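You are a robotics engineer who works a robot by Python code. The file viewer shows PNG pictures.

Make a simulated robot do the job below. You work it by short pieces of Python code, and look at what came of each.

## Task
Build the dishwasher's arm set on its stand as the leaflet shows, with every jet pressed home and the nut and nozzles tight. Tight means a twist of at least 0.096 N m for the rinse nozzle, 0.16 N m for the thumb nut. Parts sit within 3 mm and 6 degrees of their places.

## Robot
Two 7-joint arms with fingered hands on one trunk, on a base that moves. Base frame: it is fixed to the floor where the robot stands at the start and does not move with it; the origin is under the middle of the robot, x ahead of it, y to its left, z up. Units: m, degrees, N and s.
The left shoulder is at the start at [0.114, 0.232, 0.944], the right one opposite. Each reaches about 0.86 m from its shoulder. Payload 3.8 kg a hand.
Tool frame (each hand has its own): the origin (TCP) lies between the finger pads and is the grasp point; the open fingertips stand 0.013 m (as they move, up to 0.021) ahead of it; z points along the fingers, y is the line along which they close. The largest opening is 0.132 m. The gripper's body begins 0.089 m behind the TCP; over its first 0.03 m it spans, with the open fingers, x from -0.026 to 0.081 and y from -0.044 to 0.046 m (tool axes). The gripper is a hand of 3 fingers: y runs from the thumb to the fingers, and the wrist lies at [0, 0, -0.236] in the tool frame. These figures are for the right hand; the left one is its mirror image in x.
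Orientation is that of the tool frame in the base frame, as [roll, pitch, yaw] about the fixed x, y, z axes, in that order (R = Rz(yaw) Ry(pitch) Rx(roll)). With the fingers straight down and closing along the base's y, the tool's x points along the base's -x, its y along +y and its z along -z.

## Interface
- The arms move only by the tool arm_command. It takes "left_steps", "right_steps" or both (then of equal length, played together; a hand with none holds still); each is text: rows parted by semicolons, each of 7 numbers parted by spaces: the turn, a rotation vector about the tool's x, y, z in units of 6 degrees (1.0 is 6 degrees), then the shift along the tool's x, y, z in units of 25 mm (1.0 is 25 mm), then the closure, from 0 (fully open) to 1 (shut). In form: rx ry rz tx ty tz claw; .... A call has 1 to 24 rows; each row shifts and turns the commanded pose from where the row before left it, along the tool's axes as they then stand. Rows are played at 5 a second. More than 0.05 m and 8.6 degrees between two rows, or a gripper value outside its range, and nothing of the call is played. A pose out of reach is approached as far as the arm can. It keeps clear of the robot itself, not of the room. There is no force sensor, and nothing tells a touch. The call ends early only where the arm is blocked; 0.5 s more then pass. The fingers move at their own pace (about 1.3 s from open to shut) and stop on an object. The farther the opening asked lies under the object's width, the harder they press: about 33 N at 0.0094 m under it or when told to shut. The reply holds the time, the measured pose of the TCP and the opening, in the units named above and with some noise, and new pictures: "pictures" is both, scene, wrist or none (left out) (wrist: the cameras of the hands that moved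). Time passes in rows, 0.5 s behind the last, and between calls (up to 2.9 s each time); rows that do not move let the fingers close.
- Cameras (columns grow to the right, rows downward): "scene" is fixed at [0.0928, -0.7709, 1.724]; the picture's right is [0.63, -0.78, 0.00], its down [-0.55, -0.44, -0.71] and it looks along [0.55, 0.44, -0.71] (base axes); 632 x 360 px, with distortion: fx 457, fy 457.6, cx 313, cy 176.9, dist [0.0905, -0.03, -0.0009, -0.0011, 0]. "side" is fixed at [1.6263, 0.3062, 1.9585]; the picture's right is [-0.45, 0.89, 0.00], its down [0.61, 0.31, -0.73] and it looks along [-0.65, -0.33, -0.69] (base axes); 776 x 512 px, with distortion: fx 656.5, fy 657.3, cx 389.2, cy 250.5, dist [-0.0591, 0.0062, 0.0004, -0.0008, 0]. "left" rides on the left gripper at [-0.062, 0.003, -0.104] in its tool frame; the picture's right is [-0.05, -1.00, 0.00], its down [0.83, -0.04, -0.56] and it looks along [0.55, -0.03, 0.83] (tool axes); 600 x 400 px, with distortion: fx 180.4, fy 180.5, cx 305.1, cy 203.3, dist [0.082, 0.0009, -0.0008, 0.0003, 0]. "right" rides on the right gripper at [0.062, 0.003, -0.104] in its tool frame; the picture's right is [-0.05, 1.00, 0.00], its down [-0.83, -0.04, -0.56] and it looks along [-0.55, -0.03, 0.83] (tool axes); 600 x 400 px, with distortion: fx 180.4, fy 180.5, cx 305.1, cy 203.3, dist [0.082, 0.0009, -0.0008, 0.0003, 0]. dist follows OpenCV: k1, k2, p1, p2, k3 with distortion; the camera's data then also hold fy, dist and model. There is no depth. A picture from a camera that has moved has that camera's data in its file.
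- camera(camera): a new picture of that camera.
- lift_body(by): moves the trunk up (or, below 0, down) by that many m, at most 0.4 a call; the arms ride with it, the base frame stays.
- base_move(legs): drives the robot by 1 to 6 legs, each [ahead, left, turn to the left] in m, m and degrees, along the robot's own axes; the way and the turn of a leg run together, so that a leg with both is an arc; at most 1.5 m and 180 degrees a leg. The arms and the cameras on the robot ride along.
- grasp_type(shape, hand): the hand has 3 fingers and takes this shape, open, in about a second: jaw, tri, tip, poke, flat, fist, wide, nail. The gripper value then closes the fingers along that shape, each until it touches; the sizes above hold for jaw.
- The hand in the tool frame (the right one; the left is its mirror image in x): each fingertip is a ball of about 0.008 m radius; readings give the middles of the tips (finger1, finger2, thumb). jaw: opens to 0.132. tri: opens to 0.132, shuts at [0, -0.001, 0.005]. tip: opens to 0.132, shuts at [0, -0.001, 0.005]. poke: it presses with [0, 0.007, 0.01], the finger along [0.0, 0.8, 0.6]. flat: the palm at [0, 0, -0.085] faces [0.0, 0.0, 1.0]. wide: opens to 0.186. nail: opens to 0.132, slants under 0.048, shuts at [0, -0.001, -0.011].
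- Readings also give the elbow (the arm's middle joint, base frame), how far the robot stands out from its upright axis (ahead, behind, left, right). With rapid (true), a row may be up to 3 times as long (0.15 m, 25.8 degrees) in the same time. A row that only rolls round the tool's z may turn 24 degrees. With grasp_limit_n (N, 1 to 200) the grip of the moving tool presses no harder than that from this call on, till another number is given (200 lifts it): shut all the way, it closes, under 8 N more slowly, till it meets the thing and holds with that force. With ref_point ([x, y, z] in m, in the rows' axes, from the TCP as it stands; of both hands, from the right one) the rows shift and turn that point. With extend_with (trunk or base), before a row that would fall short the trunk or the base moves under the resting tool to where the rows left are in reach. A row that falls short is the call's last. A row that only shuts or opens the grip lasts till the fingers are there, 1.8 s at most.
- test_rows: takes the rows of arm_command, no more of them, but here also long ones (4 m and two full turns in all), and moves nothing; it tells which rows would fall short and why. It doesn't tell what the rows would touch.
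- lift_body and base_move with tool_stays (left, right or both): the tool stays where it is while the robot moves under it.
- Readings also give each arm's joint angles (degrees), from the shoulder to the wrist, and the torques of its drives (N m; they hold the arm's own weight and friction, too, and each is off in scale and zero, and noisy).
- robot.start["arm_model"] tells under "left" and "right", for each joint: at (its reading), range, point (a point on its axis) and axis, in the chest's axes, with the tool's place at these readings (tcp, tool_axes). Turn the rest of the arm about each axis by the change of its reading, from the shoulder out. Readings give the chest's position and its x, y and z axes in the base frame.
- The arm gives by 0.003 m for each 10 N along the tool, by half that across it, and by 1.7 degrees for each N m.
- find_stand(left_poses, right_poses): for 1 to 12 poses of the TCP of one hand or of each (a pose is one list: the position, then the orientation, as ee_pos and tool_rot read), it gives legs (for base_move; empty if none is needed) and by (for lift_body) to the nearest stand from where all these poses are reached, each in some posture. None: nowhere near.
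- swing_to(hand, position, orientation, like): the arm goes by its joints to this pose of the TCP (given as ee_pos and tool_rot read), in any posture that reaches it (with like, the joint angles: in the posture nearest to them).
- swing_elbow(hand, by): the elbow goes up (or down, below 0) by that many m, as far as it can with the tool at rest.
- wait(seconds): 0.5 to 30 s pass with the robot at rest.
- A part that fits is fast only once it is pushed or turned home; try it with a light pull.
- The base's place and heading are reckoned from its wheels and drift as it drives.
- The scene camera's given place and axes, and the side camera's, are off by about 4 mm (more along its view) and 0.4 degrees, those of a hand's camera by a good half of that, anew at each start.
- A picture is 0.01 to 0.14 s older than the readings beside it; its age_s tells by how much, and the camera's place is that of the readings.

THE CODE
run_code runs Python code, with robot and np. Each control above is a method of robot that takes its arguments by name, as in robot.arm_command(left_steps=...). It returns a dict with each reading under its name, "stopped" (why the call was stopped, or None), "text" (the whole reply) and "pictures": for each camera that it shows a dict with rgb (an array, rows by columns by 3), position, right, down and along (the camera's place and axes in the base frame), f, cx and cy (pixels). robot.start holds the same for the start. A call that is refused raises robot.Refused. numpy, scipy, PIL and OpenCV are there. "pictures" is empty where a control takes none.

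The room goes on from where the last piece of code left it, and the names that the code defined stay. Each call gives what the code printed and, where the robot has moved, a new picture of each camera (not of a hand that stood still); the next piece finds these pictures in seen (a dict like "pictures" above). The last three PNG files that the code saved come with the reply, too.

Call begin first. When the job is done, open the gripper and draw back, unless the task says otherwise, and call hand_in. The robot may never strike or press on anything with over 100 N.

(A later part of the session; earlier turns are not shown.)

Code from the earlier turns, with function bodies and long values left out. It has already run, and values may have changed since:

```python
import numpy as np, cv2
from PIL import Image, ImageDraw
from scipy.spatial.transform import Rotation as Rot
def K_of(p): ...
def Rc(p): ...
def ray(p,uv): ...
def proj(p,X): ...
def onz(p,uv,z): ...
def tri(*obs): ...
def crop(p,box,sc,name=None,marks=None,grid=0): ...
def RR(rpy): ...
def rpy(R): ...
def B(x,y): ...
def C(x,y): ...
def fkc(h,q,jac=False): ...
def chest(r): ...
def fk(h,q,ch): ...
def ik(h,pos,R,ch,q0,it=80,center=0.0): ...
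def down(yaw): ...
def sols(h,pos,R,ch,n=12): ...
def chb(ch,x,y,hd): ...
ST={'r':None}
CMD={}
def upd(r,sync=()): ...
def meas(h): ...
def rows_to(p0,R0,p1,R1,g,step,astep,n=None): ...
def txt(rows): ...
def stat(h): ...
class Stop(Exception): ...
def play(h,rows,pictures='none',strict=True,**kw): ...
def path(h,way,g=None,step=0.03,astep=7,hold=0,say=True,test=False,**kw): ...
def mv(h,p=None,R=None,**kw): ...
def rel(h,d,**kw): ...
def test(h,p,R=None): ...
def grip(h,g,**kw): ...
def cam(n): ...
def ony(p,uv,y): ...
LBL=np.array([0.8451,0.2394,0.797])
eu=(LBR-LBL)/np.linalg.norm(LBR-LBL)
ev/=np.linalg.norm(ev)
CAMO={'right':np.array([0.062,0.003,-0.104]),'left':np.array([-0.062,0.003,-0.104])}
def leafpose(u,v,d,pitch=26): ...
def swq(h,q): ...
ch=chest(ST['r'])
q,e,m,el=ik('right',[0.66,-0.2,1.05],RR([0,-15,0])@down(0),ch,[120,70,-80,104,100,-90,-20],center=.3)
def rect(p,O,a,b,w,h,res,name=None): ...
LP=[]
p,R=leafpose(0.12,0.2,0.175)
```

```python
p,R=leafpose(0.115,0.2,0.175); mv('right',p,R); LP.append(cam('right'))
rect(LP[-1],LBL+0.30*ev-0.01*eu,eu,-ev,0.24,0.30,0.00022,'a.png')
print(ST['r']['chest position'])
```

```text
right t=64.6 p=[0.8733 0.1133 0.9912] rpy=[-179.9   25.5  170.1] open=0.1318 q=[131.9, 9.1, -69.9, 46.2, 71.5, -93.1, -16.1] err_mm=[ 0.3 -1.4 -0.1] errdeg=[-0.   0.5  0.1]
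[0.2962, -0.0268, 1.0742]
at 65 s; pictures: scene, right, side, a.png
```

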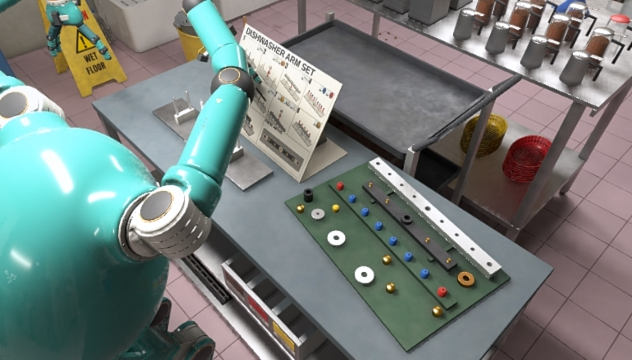

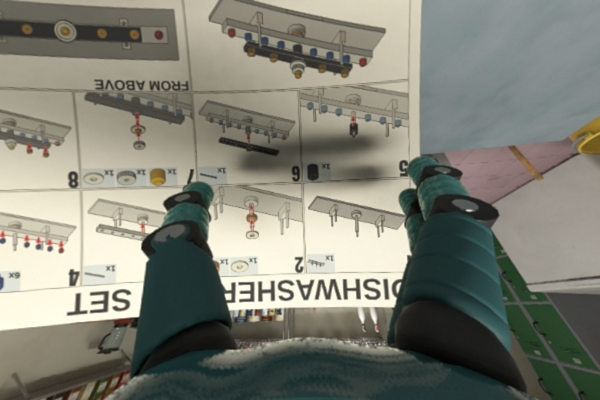

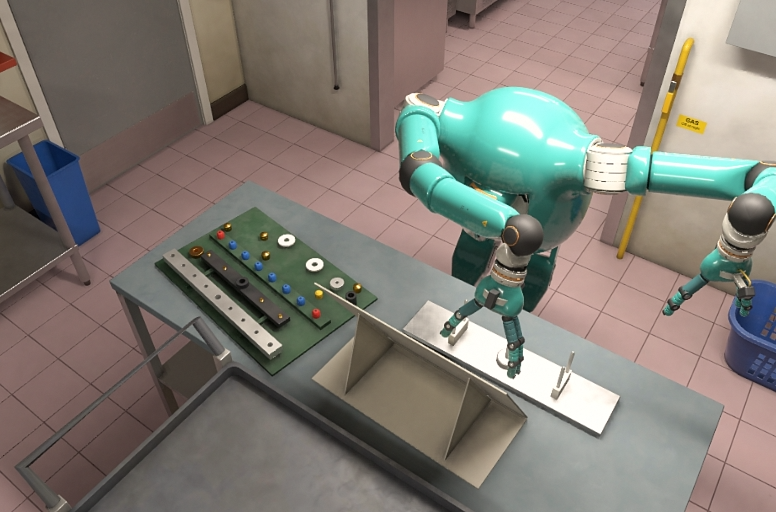

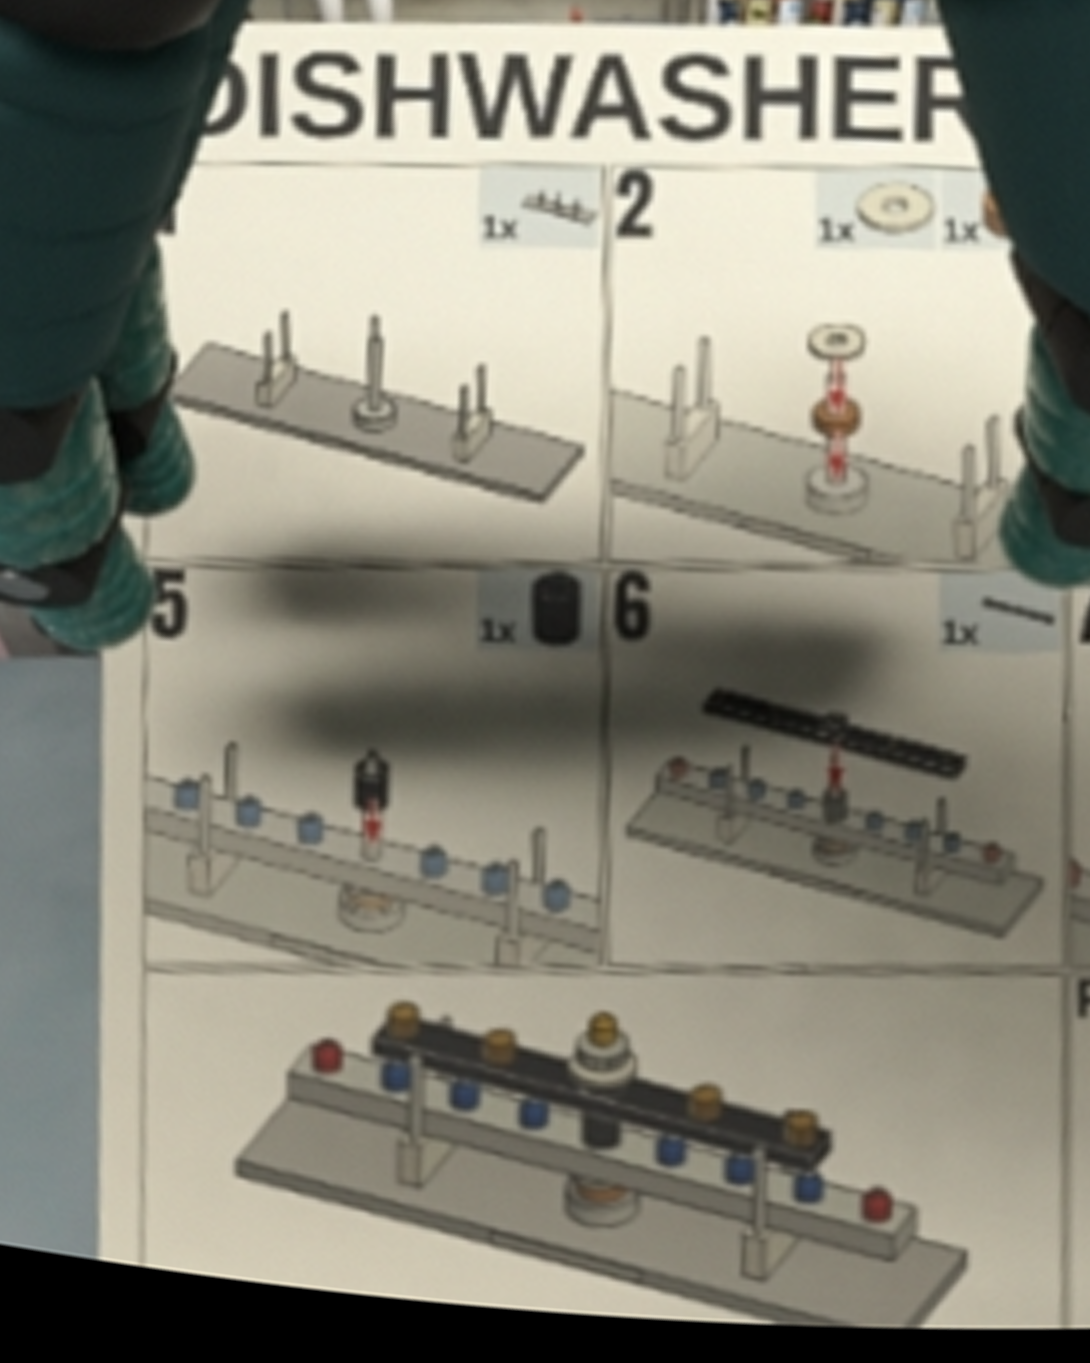

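```python
p,R=leafpose(0.15,0.2,0.22); mv('right',p+[0,0,0.02],R)
test('right',[0.70,0.10,1.01],down(-8))
mv('right',[0.70,0.10,1.01],down(-8))
for i in range(5):
    r=robot.camera(camera='right'); pc=r['pictures']['right']; print(r.get('time_s'),r.get('right_ee_pos'),r.get('right_tool_rot'),pc['position'],pc['along'])
print(r['text'])
for i in range(5):
    r=robot.wait(seconds=0.5); print(r.get('time_s'),r.get('right_ee_pos'),r.get('right_tool_rot'),r['right_joint torques'])
```

```text
right t=65.7 p=[0.8269 0.0862 1.0337] rpy=[180.   25.5 170. ] open=0.1318 q=[132.8, 18.6, -66.6, 66.1, 74.4, -101.3, -6.7] err_mm=[-1.6 -0.8 -0. ] errdeg=[0.1 0.5 0. ]
every row is in reach
right fingertips at the last pose, as now bent (base frame): [[0.698, 0.174, 1.006], [0.722, 0.171, 1.006], [0.689, 0.025, 1.006]]
right t=67.3 p=[0.7002 0.0977 1.0092] rpy=[-179.8   -0.2  171.9] open=0.1318 q=[133.7, 21.6, -68.7, 74.0, 104.4, -100.8, 2.3] err_mm=[ 0.2 -2.3 -0.8] errdeg=[-0.2  0.2 -0.1]
None None None [0.6377 0.1104 1.1132] [ 0.5426 -0.1086 -0.833 ]
None None None [0.6377 0.1104 1.1132] [ 0.5426 -0.1086 -0.833 ]
None None None [0.6377 0.1104 1.1132] [ 0.5426 -0.1086 -0.833 ]
None None None [0.6377 0.1104 1.1132] [ 0.5426 -0.1086 -0.833 ]
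None None None [0.6377 0.1104 1.1132] [ 0.5426 -0.1086 -0.833 ]
taken
67.8 [0.7, 0.0979, 1.0096] [-179.8, -0.1, 171.9] [17.6, 4.6, 6.43, -1.31, -0.01, 0.06, 0.06]
68.3 [0.6999, 0.0979, 1.0096] [-179.8, -0.1, 171.9] [17.42, 4.94, 6.43, -1.2, -0.01, 0.06, 0.08]
68.8 [0.6999, 0.0979, 1.0096] [-179.8, -0.1, 171.9] [17.52, 5.15, 6.44, -1.18, -0.03, 0.05, 0.08]
69.3 [0.7, 0.0979, 1.0096] [-179.8, -0.1, 171.9] [17.53, 5.16, 6.51, -1.23, -0.01, 0.05, 0.08]
69.9 [0.7, 0.0979, 1.0096] [-179.8, -0.1, 171.9] [17.56, 5.01, 6.47, -1.24, -0.02, 0.05, 0.07]
at 70 s; pictures: scene, right, side
```

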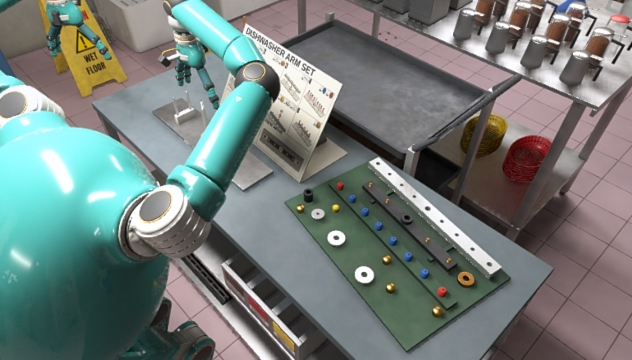

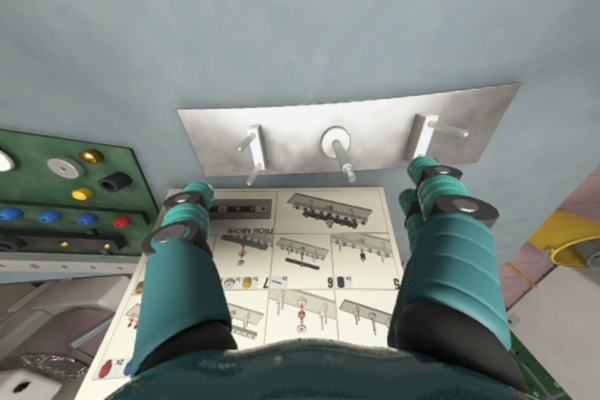

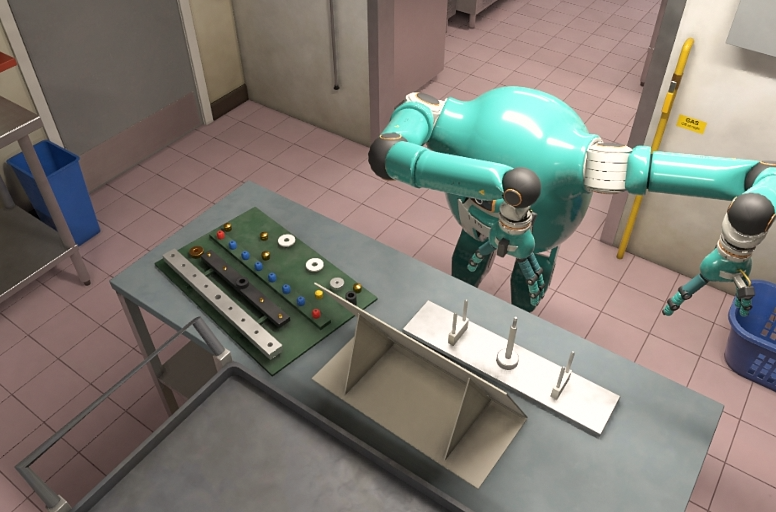

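```python
lib4=r'''
def goto(h,p=None,R=None,tol=0.0003,atol=0.25,n=4,say=True,**kw):
    pm,Rm=meas(h); p=pm if p is None else np.array(p,float); R=Rm if R is None else R
    pc,Rc_=CMD[h]
    off=pc-pm
    if np.linalg.norm(off)>0.004 or np.linalg.norm(p-pm)>0.08: off=np.zeros(3); Ro=np.eye(3)
    else: Ro=Rc_@Rm.T
    mv(h,p+off,Ro@R,say=False,**kw)
    for i in range(n):
        pm,Rm=meas(h); e=p-pm; Re=R@Rm.T; ea=np.degrees(Rot.from_matrix(Re).magnitude())
        if np.abs(e).max()<tol and ea<atol: break
        if np.linalg.norm(e)>0.008: print('goto: big error',e); break
        mv(h,CMD[h][0]+e,Re@CMD[h][1],say=False)
    if say: print(stat(h),'to_target_mm',np.round((meas(h)[0]-p)*1000,1))
def snap(h,n=1):
    r=robot.wait(seconds=0.5); upd(r)
    pc=dict(cam(h)); 
    if n>1:
        pc['rgb']=np.round(np.mean([pc['rgb'].astype(float)]+[cam(h)['rgb'].astype(float) for i in range(n-1)],0)).astype(np.uint8)
    pc['tp'],pc['tR']=meas(h); pc['h']=h; pc['tips']=np.array(ST['r'][h+'_fingertips']); pc['q']=ST['r'][h+'_joint angles']
    return pc
'''
open('lib4.py','w').write(lib4); exec(lib4)
SV=[snap('right',2)]
mv('right',[0.66,-0.15,1.02],down(-8)); mv('right',[0.72,-0.45,0.96],down(-8))
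CV=[]
for p_,y in [([0.72,-0.45,0.95],-8),([0.82,-0.50,0.92],-18),([0.80,-0.50,0.92],40),([0.78,-0.48,0.92],90)]:
    test('right',p_,down(y)); mv('right',p_,down(y)); CV.append(snap('right',2))
Image.fromarray(np.vstack([np.hstack([c['rgb'] for c in CV[:2]]),np.hstack([c['rgb'] for c in CV[2:4]])])).save('a.png')
```

```text
right t=72.6 p=[ 0.6606 -0.1507  1.0203] rpy=[179.9  -0.1 172. ] open=0.1318 q=[123.7, 66.0, -62.3, 116.5, 114.2, -101.6, 0.8] err_mm=[ 0.6 -0.7  0.3] errdeg=[ 0.1  0.1 -0. ]
right t=75.3 p=[ 0.7197 -0.4519  0.959 ] rpy=[179.9  -0.1 172. ] open=0.1318 q=[101.9, 101.6, -64.0, 101.4, 105.4, -95.7, -55.2] err_mm=[-0.3 -1.9 -1. ] errdeg=[ 0.1  0.1 -0. ]
every row is in reach
right fingertips at the last pose, as now bent (base frame): [[0.718, -0.375, 0.944], [0.742, -0.378, 0.944], [0.709, -0.524, 0.945]]
right t=75.8 p=[ 0.7193 -0.4505  0.95  ] rpy=[180.   0. 172.] open=0.1318 q=[100.8, 101.7, -64.4, 102.2, 104.9, -94.1, -55.0] err_mm=[-0.7 -0.5  0. ] errdeg=[0. 0. 0.]
every row is in reach
right fingertips at the last pose, as now bent (base frame): [[0.831, -0.426, 0.914], [0.854, -0.433, 0.914], [0.796, -0.571, 0.914]]
right t=77.6 p=[ 0.8234 -0.5004  0.9194] rpy=[179.9  -0.3 162. ] open=0.1318 q=[102.7, 84.6, -68.6, 69.6, 97.6, -94.8, -62.0] err_mm=[ 3.4 -0.4 -0.6] errdeg=[ 0.2  0.3 -0. ]
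every row is in reach
right fingertips at the last pose, as now bent (base frame): [[0.743, -0.451, 0.914], [0.761, -0.435, 0.914], [0.848, -0.557, 0.914]]
right t=80.2 p=[ 0.7991 -0.4995  0.919 ] rpy=[ 179.9   -0.2 -140.2] open=0.1318 q=[99.7, 89.0, -66.5, 77.2, 98.5, -94.0, -116.8] err_mm=[-0.9  0.5 -1. ] errdeg=[-0.1  0.2 -0.2]
every row is in reach
right fingertips at the last pose, as now bent (base frame): [[0.706, -0.492, 0.914], [0.706, -0.468, 0.914], [0.855, -0.48, 0.914]]
right t=82.7 p=[ 0.7799 -0.4805  0.9198] rpy=[179.8   0.  -90.1] open=0.1318 q=[95.7, 91.7, -62.5, 85.4, 99.0, -93.5, -161.6] err_mm=[-0.1 -0.5 -0.2] errdeg=[ 0.   0.2 -0.1]
at 83 s; pictures: scene, right, side, a.png
```

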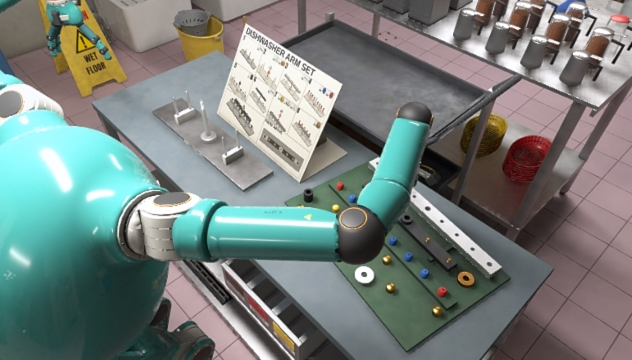

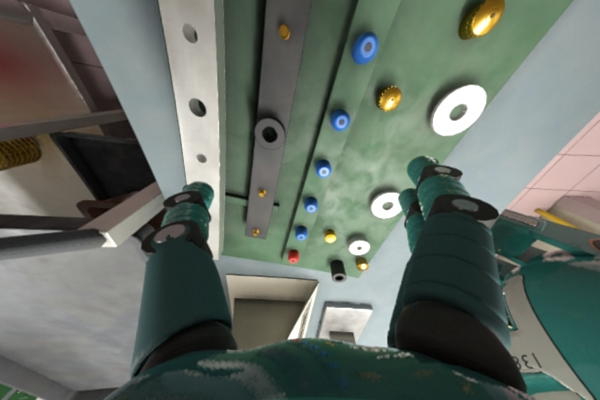

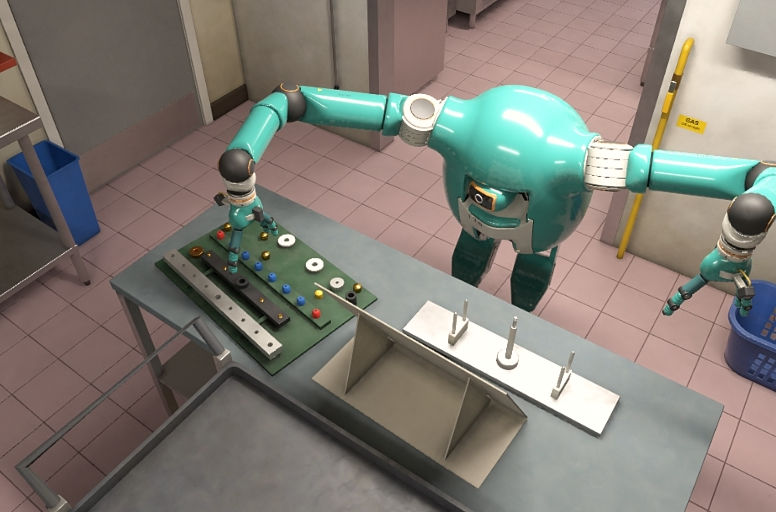

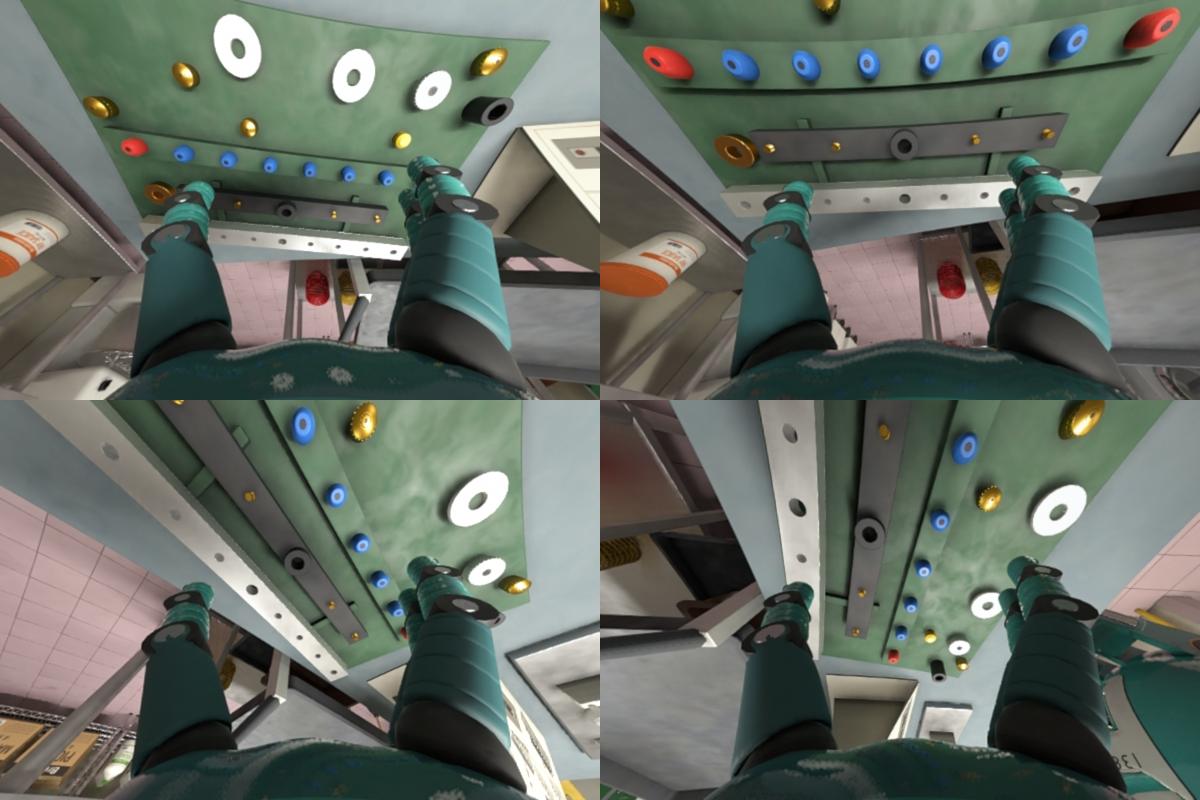

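```python
views=[([0.77,-0.48,0.91],down(-18)),([0.76,-0.50,0.91],down(-65)),([0.74,-0.48,0.91],down(-110)),([0.72,-0.48,0.91],down(-155)),([0.70,-0.48,0.91],down(-195)),
 ([0.74,-0.50,0.92],RR([0,20,0])@down(-195)),([0.75,-0.52,0.92],RR([22,0,0])@down(-108)),([0.76,-0.48,0.93],RR([-22,0,0])@down(-108)),([0.73,-0.47,0.93],RR([0,20,0])@down(-18)),([0.80,-0.48,0.92],RR([0,-20,0])@down(-18))]
for p_,R_ in views:
    t=robot.test_rows(right_steps=txt(rows_to(*CMD['right'],np.array(p_),R_,0,0.1,20)))['text']
    if 'every row' not in t: print('skip',t); continue
    mv('right',p_,R_); CV.append(snap('right',2))
def sheet(L,name,nc=3):
    L=[l['rgb'] if isinstance(l,dict) else np.array(l) for l in L]
    H=max(l.shape[0] for l in L); W=max(l.shape[1] for l in L)
    nr=-(-len(L)//nc); out=np.zeros((nr*H,min(nc,len(L))*W,3),np.uint8)
    for i,l in enumerate(L): out[(i//nc)*H:(i//nc)*H+l.shape[0],(i%nc)*W:(i%nc)*W+l.shape[1]]=l
    Image.fromarray(out).save(name)
sheet(CV[4:],'a.png')
```

```text
right t=86.7 p=[ 0.7696 -0.4793  0.91  ] rpy=[179.9  -0.5 161.8] open=0.1318 q=[99.5, 94.3, -68.9, 88.3, 101.3, -90.4, -52.9] err_mm=[-0.4  0.7  0. ] errdeg=[ 0.3  0.4 -0.2]
right t=89.1 p=[ 0.7608 -0.5     0.9098] rpy=[-179.8    0.1  114.6] open=0.1318 q=[97.6, 96.7, -68.0, 88.3, 101.4, -90.1, -8.5] err_mm=[ 0.8  0.  -0.2] errdeg=[-0.2  0.1 -0.4]
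right t=91.3 p=[ 0.7408 -0.4792  0.9095] rpy=[-179.9    0.3   70.1] open=0.1318 q=[101.3, 99.9, -72.6, 96.1, 102.8, -88.0, 40.9] err_mm=[ 0.8  0.8 -0.5] errdeg=[-0.2  0.2  0.1]
right t=93.6 p=[ 0.7194 -0.4794  0.9091] rpy=[-180.     0.2   24.8] open=0.1318 q=[99.3, 103.6, -71.2, 100.7, 103.8, -87.1, 86.8] err_mm=[-0.6  0.6 -0.9] errdeg=[-0.1  0.2 -0.2]
right t=95.7 p=[ 0.7    -0.4783  0.9076] rpy=[179.9   0.2 -14.9] open=0.1318 q=[97.3, 107.1, -70.0, 105.2, 104.6, -85.7, 127.6] err_mm=[ 0.   1.7 -2.4] errdeg=[-0.   0.2  0.1]
right t=97.2 p=[ 0.7392 -0.4991  0.9196] rpy=[174.8  19.7 -16.1] open=0.1318 q=[103.8, 85.3, -74.3, 71.0, 103.7, -110.6, 116.2] err_mm=[-0.8  0.9 -0.4] errdeg=[ 0.3  0.3 -0.2]
right t=101.0 p=[ 0.7504 -0.5196  0.9197] rpy=[-172.6  -20.8   70.4] open=0.1318 q=[87.2, 97.9, -61.9, 70.8, 123.2, -91.3, 14.9] err_mm=[ 0.4  0.4 -0.3] errdeg=[ 0.   0.3 -0.2]
right t=103.3 p=[ 0.7596 -0.4797  0.9283] rpy=[173.1  20.6  70.6] open=0.1318 q=[105.5, 90.9, -72.1, 100.3, 83.3, -102.0, 50.8] err_mm=[-0.4  0.3 -1.7] errdeg=[ 0.3  0.1 -0.2]
right t=106.9 p=[ 0.7282 -0.4709  0.9287] rpy=[-174.   -19.4  160.9] open=0.1318 q=[100.6, 86.1, -66.1, 77.9, 104.2, -113.5, -53.8] err_mm=[-1.8 -0.9 -1.3] errdeg=[ 0.5  0.3 -0.2]
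right t=109.1 p=[ 0.7983 -0.4829  0.9191] rpy=[173.5  18.7 161.1] open=0.1318 q=[90.7, 103.3, -62.8, 100.6, 95.6, -68.6, -48.7] err_mm=[-1.7 -2.9 -0.9] errdeg=[0.2 0.2 0.2]
at 110 s; pictures: scene, right, side, a.png
```

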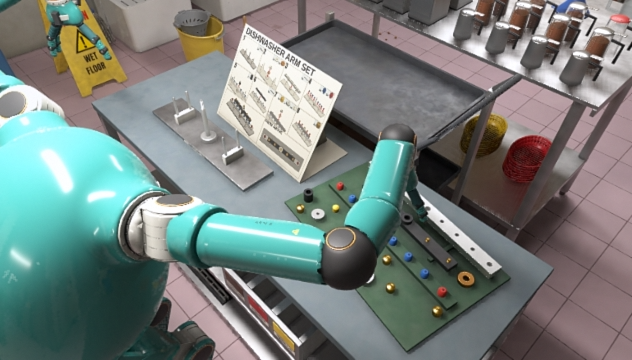

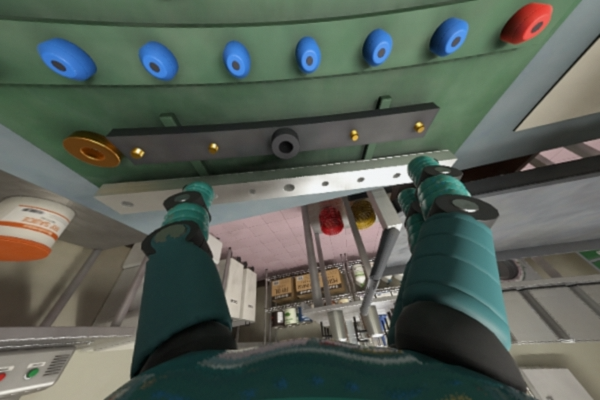

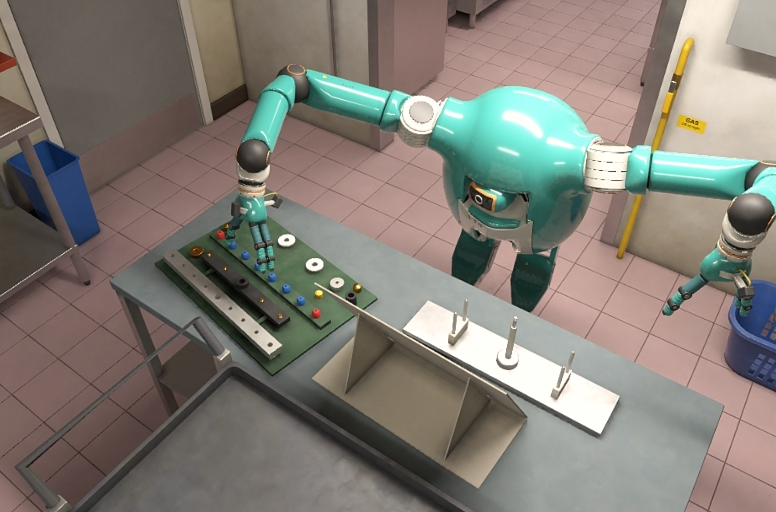

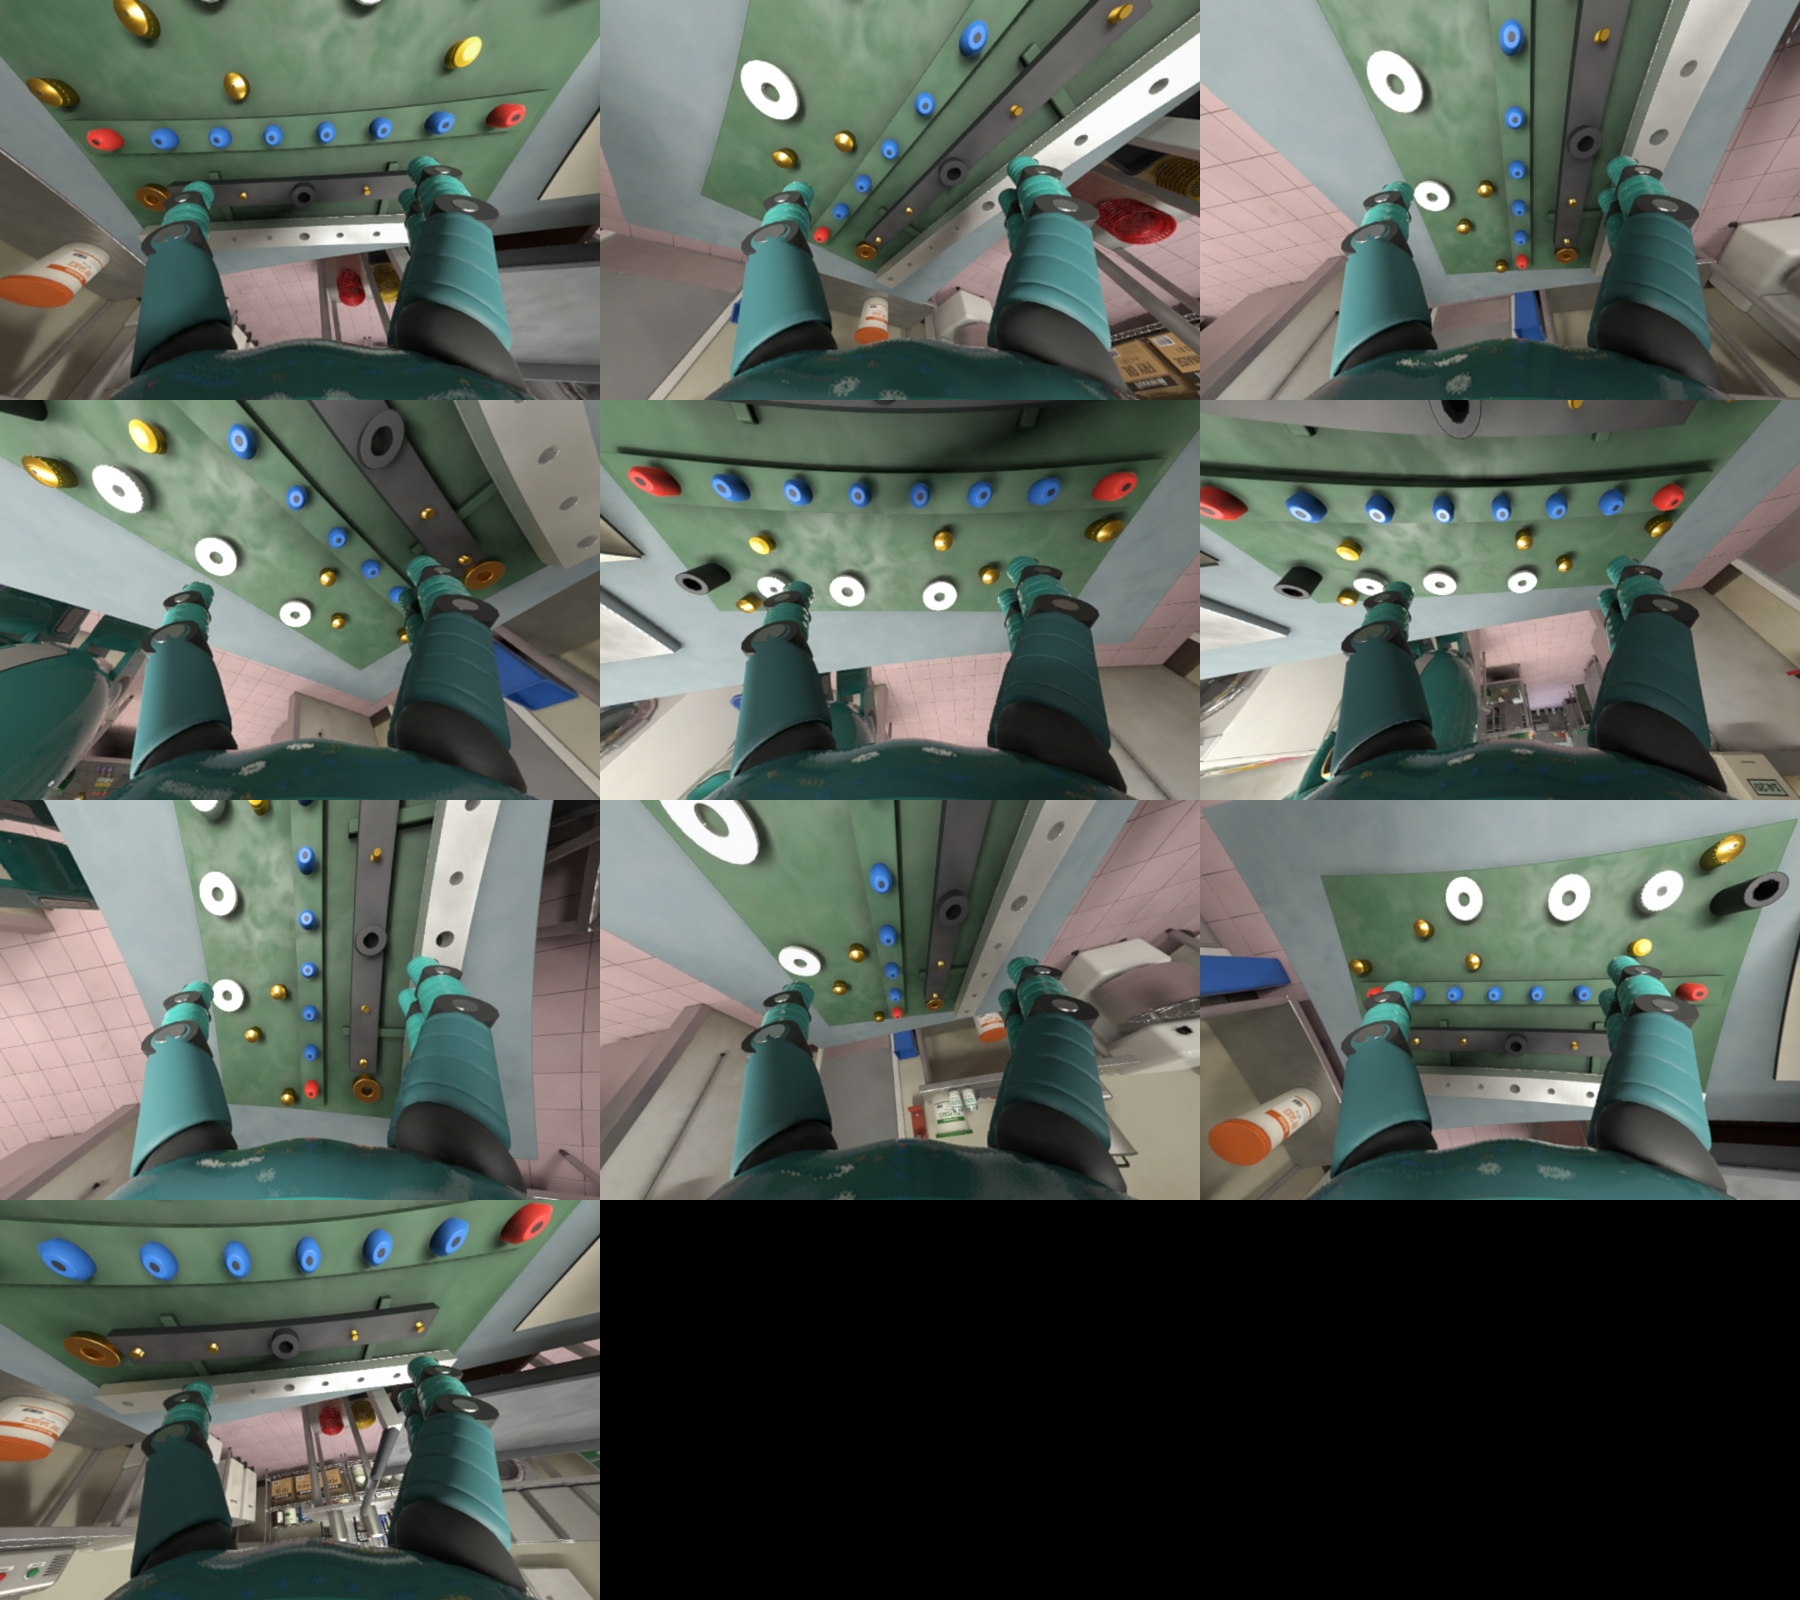

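```python
from scipy import ndimage as ndi
from scipy.optimize import least_squares
import pickle
EX=np.array([1.,0,0]);EY=np.array([0,1.,0]);EZ=np.array([0,0,1.])
def top(p,X,half,res=0.0002):
    # top view: image up = +x, image left = +y
    X=np.array(X,float); return rect(p,X+half*EX+half*EY,-EY,-EX,2*half,2*half,res)
def top2w(X,half,res,col,row): return np.array(X,float)+(half-(row+.5)*res)*EX+(half-(col+.5)*res)*EY
def jetdot(p,X,red,half=0.016,res=0.0002):
    uv=proj(p,X); c=(np.array(X)-p['position'])@Rc(p).T
    if c[2]<0.03 or not(8<uv[0]<592 and 8<uv[1]<392): return None
    im=top(p,X,half,res).astype(float)
    s=(im[...,0]-im[...,1]) if red else (im[...,2]-im[...,0])
    s=ndi.gaussian_filter(s,1.5)
    n=s.shape[0]; best=None
    ring=np.zeros((41,41)); yy,xx=np.mgrid[-20:21,-20:21]*res; rr=np.hypot(xx,yy)
    k=np.where(rr<0.0018,-1/(rr<0.0018).sum(),0)+np.where((rr>0.003)&(rr<0.004),1/((rr>0.003)&(rr<0.004)).sum(),0)
    v=im.max(2); sc_=cv2.filter2D(ndi.gaussian_filter(v,1),-1,k); ok=cv2.filter2D(s,-1,np.maximum(k,0))>45
    sc_[~ok]=-99; m=int(0.008/res); sc_[:m]=-99;sc_[-m:]=-99;sc_[:,:m]=-99;sc_[:,-m:]=-99
    i,j=np.unravel_index(sc_.argmax(),sc_.shape)
    if sc_[i,j]<25: return None
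    Y,Xg=np.mgrid[:n,:n]
    for it in range(3):
        d=np.hypot(Y-i,Xg-j)*res; lo=v[d<0.0012].mean(); hi=np.percentile(v[(d>0.003)&(d<0.004)],20)
        w=np.clip(((lo+hi)/2-v)/(hi-lo)*3+.5,0,1)*(d<0.0038); i=(w*Y).sum()/w.sum(); j=(w*Xg).sum()/w.sum()
    return proj(p,top2w(X,half,res,j,i)),sc_.max(),np.sqrt(w.sum()/np.pi)*res
J0=np.array([np.array([0.8138,-0.2918,0.832])+(np.array([0.6952,-0.6575,0.832])-np.array([0.8138,-0.2918,0.832]))*i/7 for i in range(8)])
sheet([top(CV[4],x,0.016) for x in J0]+[top(CV[8],x,0.016) for x in J0]+[top(CV[1],x,0.016) for x in J0],'a.png',8)
obs=[]
for vi,p in enumerate(CV):
    for k in range(8):
        o=jetdot(p,J0[k],k in(0,7))
        if o: obs.append((vi,k,*o))
print(len(obs),np.median([o[4] for o in obs]))
for k in range(8): print(k,*tri(*[(CV[o[0]],o[2]) for o in obs if o[1]==k]))
```

```text
82 0.0023086701545294735
0 [ 0.8089 -0.2981  0.8287] [0.9, 1.08, 0.46]
1 [ 0.7918 -0.3497  0.8281] [0.38, 1.21, 0.58, 2.47, 1.16]
2 [ 0.7756 -0.4014  0.8267] [0.5, 1.93, 0.56, 0.42, 2.24, 0.96, 2.3, 2.41, 0.22, 1.03, 1.91]
3 [ 0.7585 -0.4536  0.827 ] [0.63, 1.8, 0.51, 0.6, 0.92, 1.82, 0.42, 1.47, 2.09, 2.42, 0.16, 1.59, 0.55, 2.36]
4 [ 0.7416 -0.5054  0.8267] [0.69, 1.45, 0.91, 0.56, 1.02, 1.29, 0.29, 1.36, 1.92, 2.29, 0.29, 0.97, 0.38, 2.75]
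5 [ 0.7247 -0.5573  0.8267] [0.89, 1.36, 1.82, 0.85, 1.42, 0.95, 0.32, 1.36, 2.37, 2.33, 0.31, 0.75, 0.46, 3.56]
6 [ 0.7071 -0.609   0.8253] [1.05, 0.51, 1.52, 0.92, 1.06, 3.24, 4.01, 3.49, 0.19, 1.49, 5.2, 5.79]
7 [ 0.6903 -0.6614  0.826 ] [1.91, 1.68, 3.0, 0.86, 0.46, 4.39, 3.48, 0.41, 1.33]
at 110 s; pictures: a.png
```

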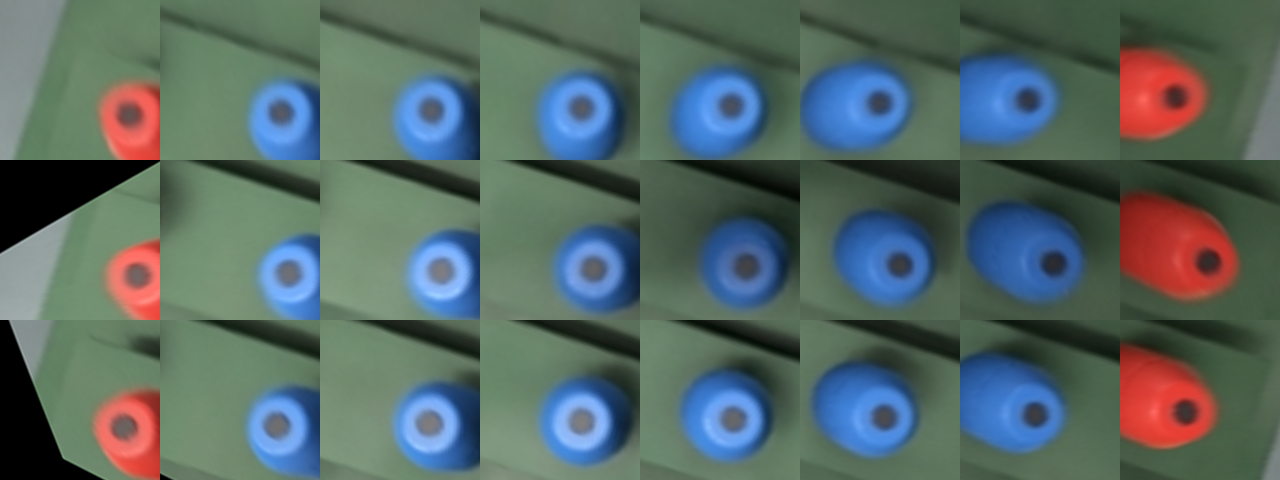

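```python
J0=np.array([tri(*[(CV[o[0]],o[2]) for o in obs if o[1]==k])[0] for k in range(8)])
def corr(p,d):
    R=Rc(p); q=dict(p); q['position']=p['position']+R.T@d[:3]; R2=Rot.from_rotvec(d[3:6]).as_matrix()@R
    q['right'],q['down'],q['along']=R2; return q
dR=np.zeros(6)
for it in range(2):
    obs=[]
    for vi,p in enumerate(CV):
        for k in range(8):
            o=jetdot(corr(p,dR),J0[k],k in(0,7))
            if o: obs.append((vi,k,*o))
    def res(x):
        cs=[corr(p,x[:6]) for p in CV]; X=x[6:].reshape(-1,3)
        return np.concatenate([proj(cs[o[0]],X[o[1]])-o[2] for o in obs])
    s=least_squares(res,np.r_[dR,J0.ravel()],loss='soft_l1',f_scale=0.3,x_scale=1e-3)
    dR=s.x[:6]; J0=s.x[6:].reshape(-1,3); e=res(s.x).reshape(-1,2)
    print(len(obs),'d mm',dR[:3]*1000,'deg',np.degrees(dR[3:]),'rms',np.sqrt((e**2).mean()),'med',np.median(np.abs(e)))
cov=np.linalg.inv(s.jac.T@s.jac)*0.15**2; print('sd',np.sqrt(np.diag(cov))[:9]*1000)
print(J0,np.linalg.norm(np.diff(J0,axis=0),axis=1))
for vi in range(len(CV)): 
    m=[i for i,o in enumerate(obs) if o[0]==vi]; print(vi,len(m),e[m].mean(0).round(2),np.abs(e[m]).max().round(2))
p=CV[0]; print('cam in tool',p['tR'].T@(p['position']-p['tp']),p['tR'].T@(corr(p,dR)['position']-p['tp']))
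```

```text
90 d mm [-0.1718 -0.3796 -1.5895] deg [0.353  0.0085 0.5606] rms 0.8334225315104703 med 0.3451198211746771
91 d mm [-0.3846 -0.563  -1.2415] deg [ 0.358  -0.0644  0.5604] rms 0.9229434645214853 med 0.32566806146067506
sd [0.1055 0.1707 0.1263 0.6265 0.5422 0.4907 0.1461 0.2426 0.2092]
[[ 0.8079 -0.2978  0.828 ]
 [ 0.7908 -0.3502  0.8284]
 [ 0.7748 -0.4013  0.827 ]
 [ 0.7581 -0.4536  0.828 ]
 [ 0.7416 -0.5056  0.8278]
 [ 0.7252 -0.5575  0.828 ]
 [ 0.7088 -0.6089  0.8282]
 [ 0.692  -0.6618  0.828 ]] [0.0551 0.0536 0.0549 0.0545 0.0544 0.054  0.0555]
0 7 [-0.4 -0.3] 1.26
1 8 [0.09 0.4 ] 1.09
2 5 [1.45 0.66] 2.33
3 6 [0.34 0.08] 0.94
4 8 [-0.26  0.1 ] 1.77
5 6 [-0.28  0.68] 1.58
6 6 [ 0.19 -0.19] 0.56
7 5 [0.45 0.48] 3.84
8 8 [ 0.12 -1.54] 2.58
9 8 [-0.06  0.63] 4.01
10 6 [ 0.5  -0.23] 0.78
11 4 [ 0.1  -0.54] 0.69
12 7 [0.13 0.24] 5.09
13 7 [-0.42 -0.11] 1.37
cam in tool [ 0.0617  0.0027 -0.1031] [ 0.0629  0.0024 -0.1038]
at 110 s; pictures: none, as the robot has not moved
```

```python
for vi,p in enumerate(CV):
    print(vi,(p['tR'].T@(p['position']-p['tp'])*1000).round(1),(Rc(p)@p['tR'])[2].round(4),[ (o[1],tuple(e[i].round(1))) for i,o in enumerate(obs) if o[0]==vi].__repr__().replace('np.float64',''))
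ims=[]
for vi in (2,7,8,9,12):
    pc=corr(CV[vi],dR)
    for k in range(8):
        im=top(pc,J0[k],0.012).copy(); cv2.drawMarker(im,(60,60),(255,255,0),0,8)
        for o in obs:
            if o[0]==vi and o[1]==k:
                w=onz(pc,o[2],J0[k][2])-J0[k]; cv2.drawMarker(im,(int(60-w[1]/.0002),int(60-w[0]/.0002)),(0,255,0),0,8)
        ims.append(im)
sheet(ims,'a.png',8)
```

```text
0 [  61.7    2.7 -103.1] [-0.5529 -0.0283  0.8328] [(1, ((-0.3), (0.1))), (2, ((-0.1), (-0.2))), (3, ((-0.2), (-0.2))), (4, ((-0.3), (-0.3))), (5, ((-0.4), (-0.3))), (6, ((-0.2), (-0.5))), (7, ((-1.3), (-0.7)))]
1 [  65.5    2.7 -104.9] [-0.556  -0.0284  0.8307] [(0, ((-0.2), (1.1))), (1, ((-0.3), (0.3))), (2, ((-0.1), (0.5))), (3, ((-0.0), (0.2))), (4, ((0.1), (0.3))), (5, ((0.3), (0.4))), (6, ((0.9), (0.2))), (7, ((0.0), (0.2)))]
2 [  62.8    3.1 -105.4] [-0.5542 -0.0297  0.8319] [(1, ((1.0), (-0.1))), (2, ((0.9), (0.3))), (3, ((1.4), (0.5))), (4, ((1.7), (0.9))), (5, ((2.3), (1.7)))]
3 [  60.6    4.7 -102.2] [-0.5549 -0.0278  0.8314] [(0, ((-0.2), (-0.1))), (1, ((0.4), (0.1))), (2, ((0.1), (0.4))), (3, ((0.3), (0.4))), (4, ((0.4), (0.2))), (5, ((0.9), (-0.5)))]
4 [  63.1    3.  -102.9] [-0.5567 -0.0268  0.8303] [(0, ((0.7), (0.6))), (1, ((0.2), (0.1))), (2, ((0.2), (-0.1))), (3, ((-0.2), (0.0))), (4, ((-0.3), (0.1))), (5, ((-0.6), (0.1))), (6, ((-0.4), (0.0))), (7, ((-1.8), (-0.0)))]
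5 [  64.2    2.2 -104.7] [-0.5551 -0.0294  0.8313] [(2, ((-0.8), (1.6))), (3, ((-0.6), (1.2))), (4, ((-0.3), (0.8))), (5, ((-0.1), (0.4))), (6, ((0.1), (-0.1))), (7, ((0.1), (0.1)))]
6 [  61.6    1.3 -105.3] [-0.5542 -0.0297  0.8319] [(2, ((0.3), (-0.1))), (3, ((0.2), (0.3))), (4, ((0.2), (-0.0))), (5, ((0.2), (-0.3))), (6, ((0.0), (-0.6))), (7, ((0.2), (-0.5)))]
7 [  59.8    3.  -106.6] [-0.5522 -0.0282  0.8333] [(2, ((-0.4), (-0.3))), (3, ((-0.4), (0.1))), (4, ((-0.4), (0.1))), (5, ((-0.5), (0.0))), (6, ((3.8), (2.5)))]
8 [  59.5    4.  -108. ] [-0.555  -0.0289  0.8313] [(0, ((0.6), (-2.6))), (1, ((1.1), (-1.7))), (2, ((0.4), (-1.9))), (3, ((0.1), (-1.5))), (4, ((0.1), (-1.2))), (5, ((-0.2), (-1.3))), (6, ((-1.0), (-1.1))), (7, ((-0.2), (-1.0)))]
9 [  61.     3.5 -104.2] [-0.5559 -0.0279  0.8308] [(0, ((0.3), (0.2))), (1, ((-0.3), (0.3))), (2, ((4.0), (3.0))), (3, ((-0.9), (0.1))), (4, ((-0.9), (0.1))), (5, ((-0.9), (0.3))), (6, ((-1.3), (0.6))), (7, ((-0.4), (0.5)))]
10 [  61.3    0.6 -104.2] [-0.5532 -0.0305  0.8325] [(2, ((0.8), (-0.5))), (3, ((0.5), (-0.2))), (4, ((0.5), (-0.0))), (5, ((0.5), (-0.2))), (6, ((0.4), (-0.5))), (7, ((0.3), (0.0)))]
11 [  60.5    2.  -104.3] [-0.5538 -0.0311  0.832 ] [(3, ((0.0), (-0.7))), (4, ((0.2), (-0.4))), (5, ((0.2), (-0.4))), (6, ((0.0), (-0.7)))]
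12 [  60.2    2.8 -104.4] [-0.5538 -0.027   0.8322] [(0, ((1.4), (-0.5))), (2, ((0.6), (-0.9))), (3, ((0.2), (-1.0))), (4, ((-0.1), (-0.9))), (5, ((-0.3), (-0.9))), (6, ((-1.0), (5.1))), (7, ((0.1), (0.7)))]
13 [  63.8    5.2 -103.8] [-0.5546 -0.0326  0.8315] [(0, ((1.2), (0.1))), (1, ((0.2), (-0.2))), (2, ((-0.2), (-0.5))), (3, ((-0.7), (-0.2))), (4, ((-1.1), (-0.1))), (5, ((-1.4), (0.1))), (6, ((-1.0), (0.1)))]
at 110 s; pictures: a.png
```

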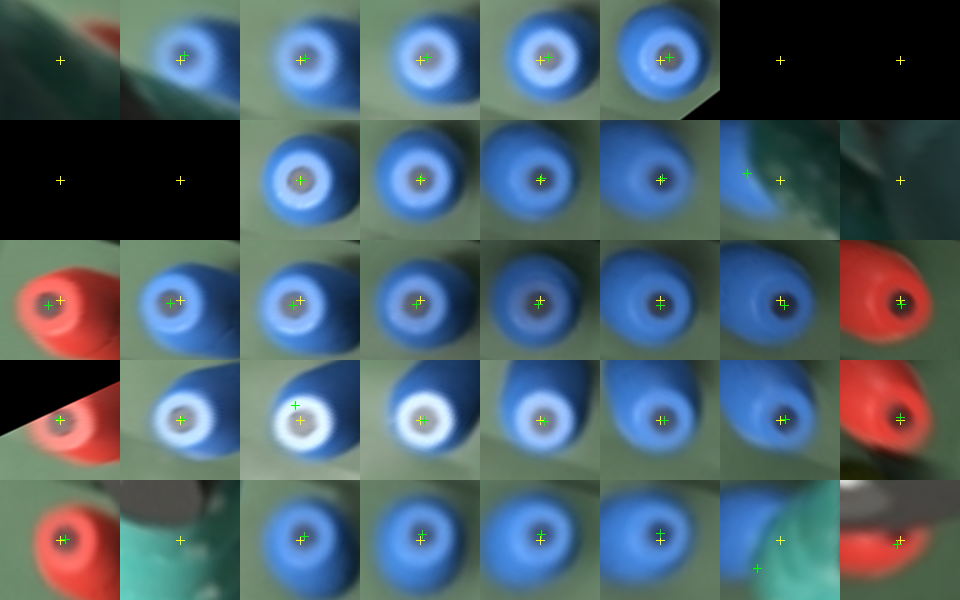

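```python
cmds=[([0.72,-0.45,0.95],down(-8)),([0.82,-0.50,0.92],down(-18)),([0.80,-0.50,0.92],down(40)),([0.78,-0.48,0.92],down(90))]+views
for p,c in zip(CV,cmds): p['cp'],p['cR']=np.array(c[0]),c[1]
bad={(7,6),(9,2),(12,6),(12,7),(2,1),(9,0)}
ob=[o for o in obs if (o[0],o[1]) not in bad]
Mn=np.mean([Rc(p)@p['tR'] for p in CV],0); U,_,Vt=np.linalg.svd(Mn); Mn=U@Vt; print(Mn)
def camfrom(p,tp,tR,x,h='right'):
    q=dict(p); q['position']=tp+tR@(CAMO[h]+x[:3]); q['right'],q['down'],q['along']=Rot.from_rotvec(x[3:6]).as_matrix()@Mn@tR.T; return q
def src(p,m):
    if m=='cmd': return p['cp'],p['cR']
    if m=='ee': return p['tp'],p['tR']
    if m=='cam': R=(Mn.T@Rc(p)).T; return p['position']-R@CAMO['right'],R
    if m=='fk': return fk('right',p['q'],ch0)
    if m=='cmdp_eeR': return p['cp'],p['tR']
    if m=='cmdp_camR': return p['cp'],src(p,'cam')[1]
    if m=='avg':
        L=[src(p,k) for k in('cmd','ee','cam')]; return np.mean([l[0] for l in L],0),Rot.from_matrix([l[1] for l in L]).mean().as_matrix()
ch0=chest(ST['r'])
for m in('cmd','ee','cam','fk','cmdp_eeR','cmdp_camR','avg'):
    def res(x):
        cs=[camfrom(p,*src(p,m),x) for p in CV]; X=x[6:].reshape(-1,3)
        return np.concatenate([proj(cs[o[0]],X[o[1]])-o[2] for o in ob])
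    s=least_squares(res,np.r_[np.zeros(6),J0.ravel()],x_scale=1e-3); e=res(s.x)
    print(m,'d mm',s.x[:3]*1000,'deg',np.degrees(s.x[3:6]),'rms',np.sqrt((e**2).mean()),s.x[6:].reshape(-1,3).mean(0))
```

```text
[[-0.0524  0.9986 -0.0001]
 [-0.8305 -0.0437 -0.5552]
 [-0.5545 -0.029   0.8317]]
cmd d mm [-0.1153 -0.7572 -4.3525] deg [ 0.1692 -0.1913  0.5515] rms 1.0721978167385642 [ 0.7517 -0.4805  0.8324]
ee d mm [ 0.7611 -0.5049 -3.6436] deg [ 0.0507 -0.047   0.1581] rms 0.6910924552452494 [ 0.7514 -0.4798  0.8258]
cam d mm [ 1.3448 -0.4071 -1.2305] deg [ 0.346  -0.0768  0.5236] rms 0.6302919307729947 [ 0.7497 -0.4799  0.8281]
fk d mm [ 0.5247 -0.4542 -1.9767] deg [ 0.0689 -0.0768  0.5986] rms 0.9802705338347324 [ 0.7515 -0.4793  0.8254]
cmdp_eeR d mm [-0.0295 -0.429  -3.8989] deg [ 0.1926 -0.1321  0.6777] rms 1.0578930295765325 [ 0.7515 -0.4802  0.8319]
cmdp_camR d mm [-0.1431 -0.2063 -4.0257] deg [ 0.1402 -0.0073  0.5702] rms 0.9807451840376528 [ 0.7514 -0.4804  0.8317]
avg d mm [ 0.6604 -0.5617 -2.9895] deg [ 0.1938 -0.1055  0.4096] rms 0.3822126799369131 [ 0.751  -0.4801  0.8288]
at 110 s; pictures: none, as the robot has not moved
```

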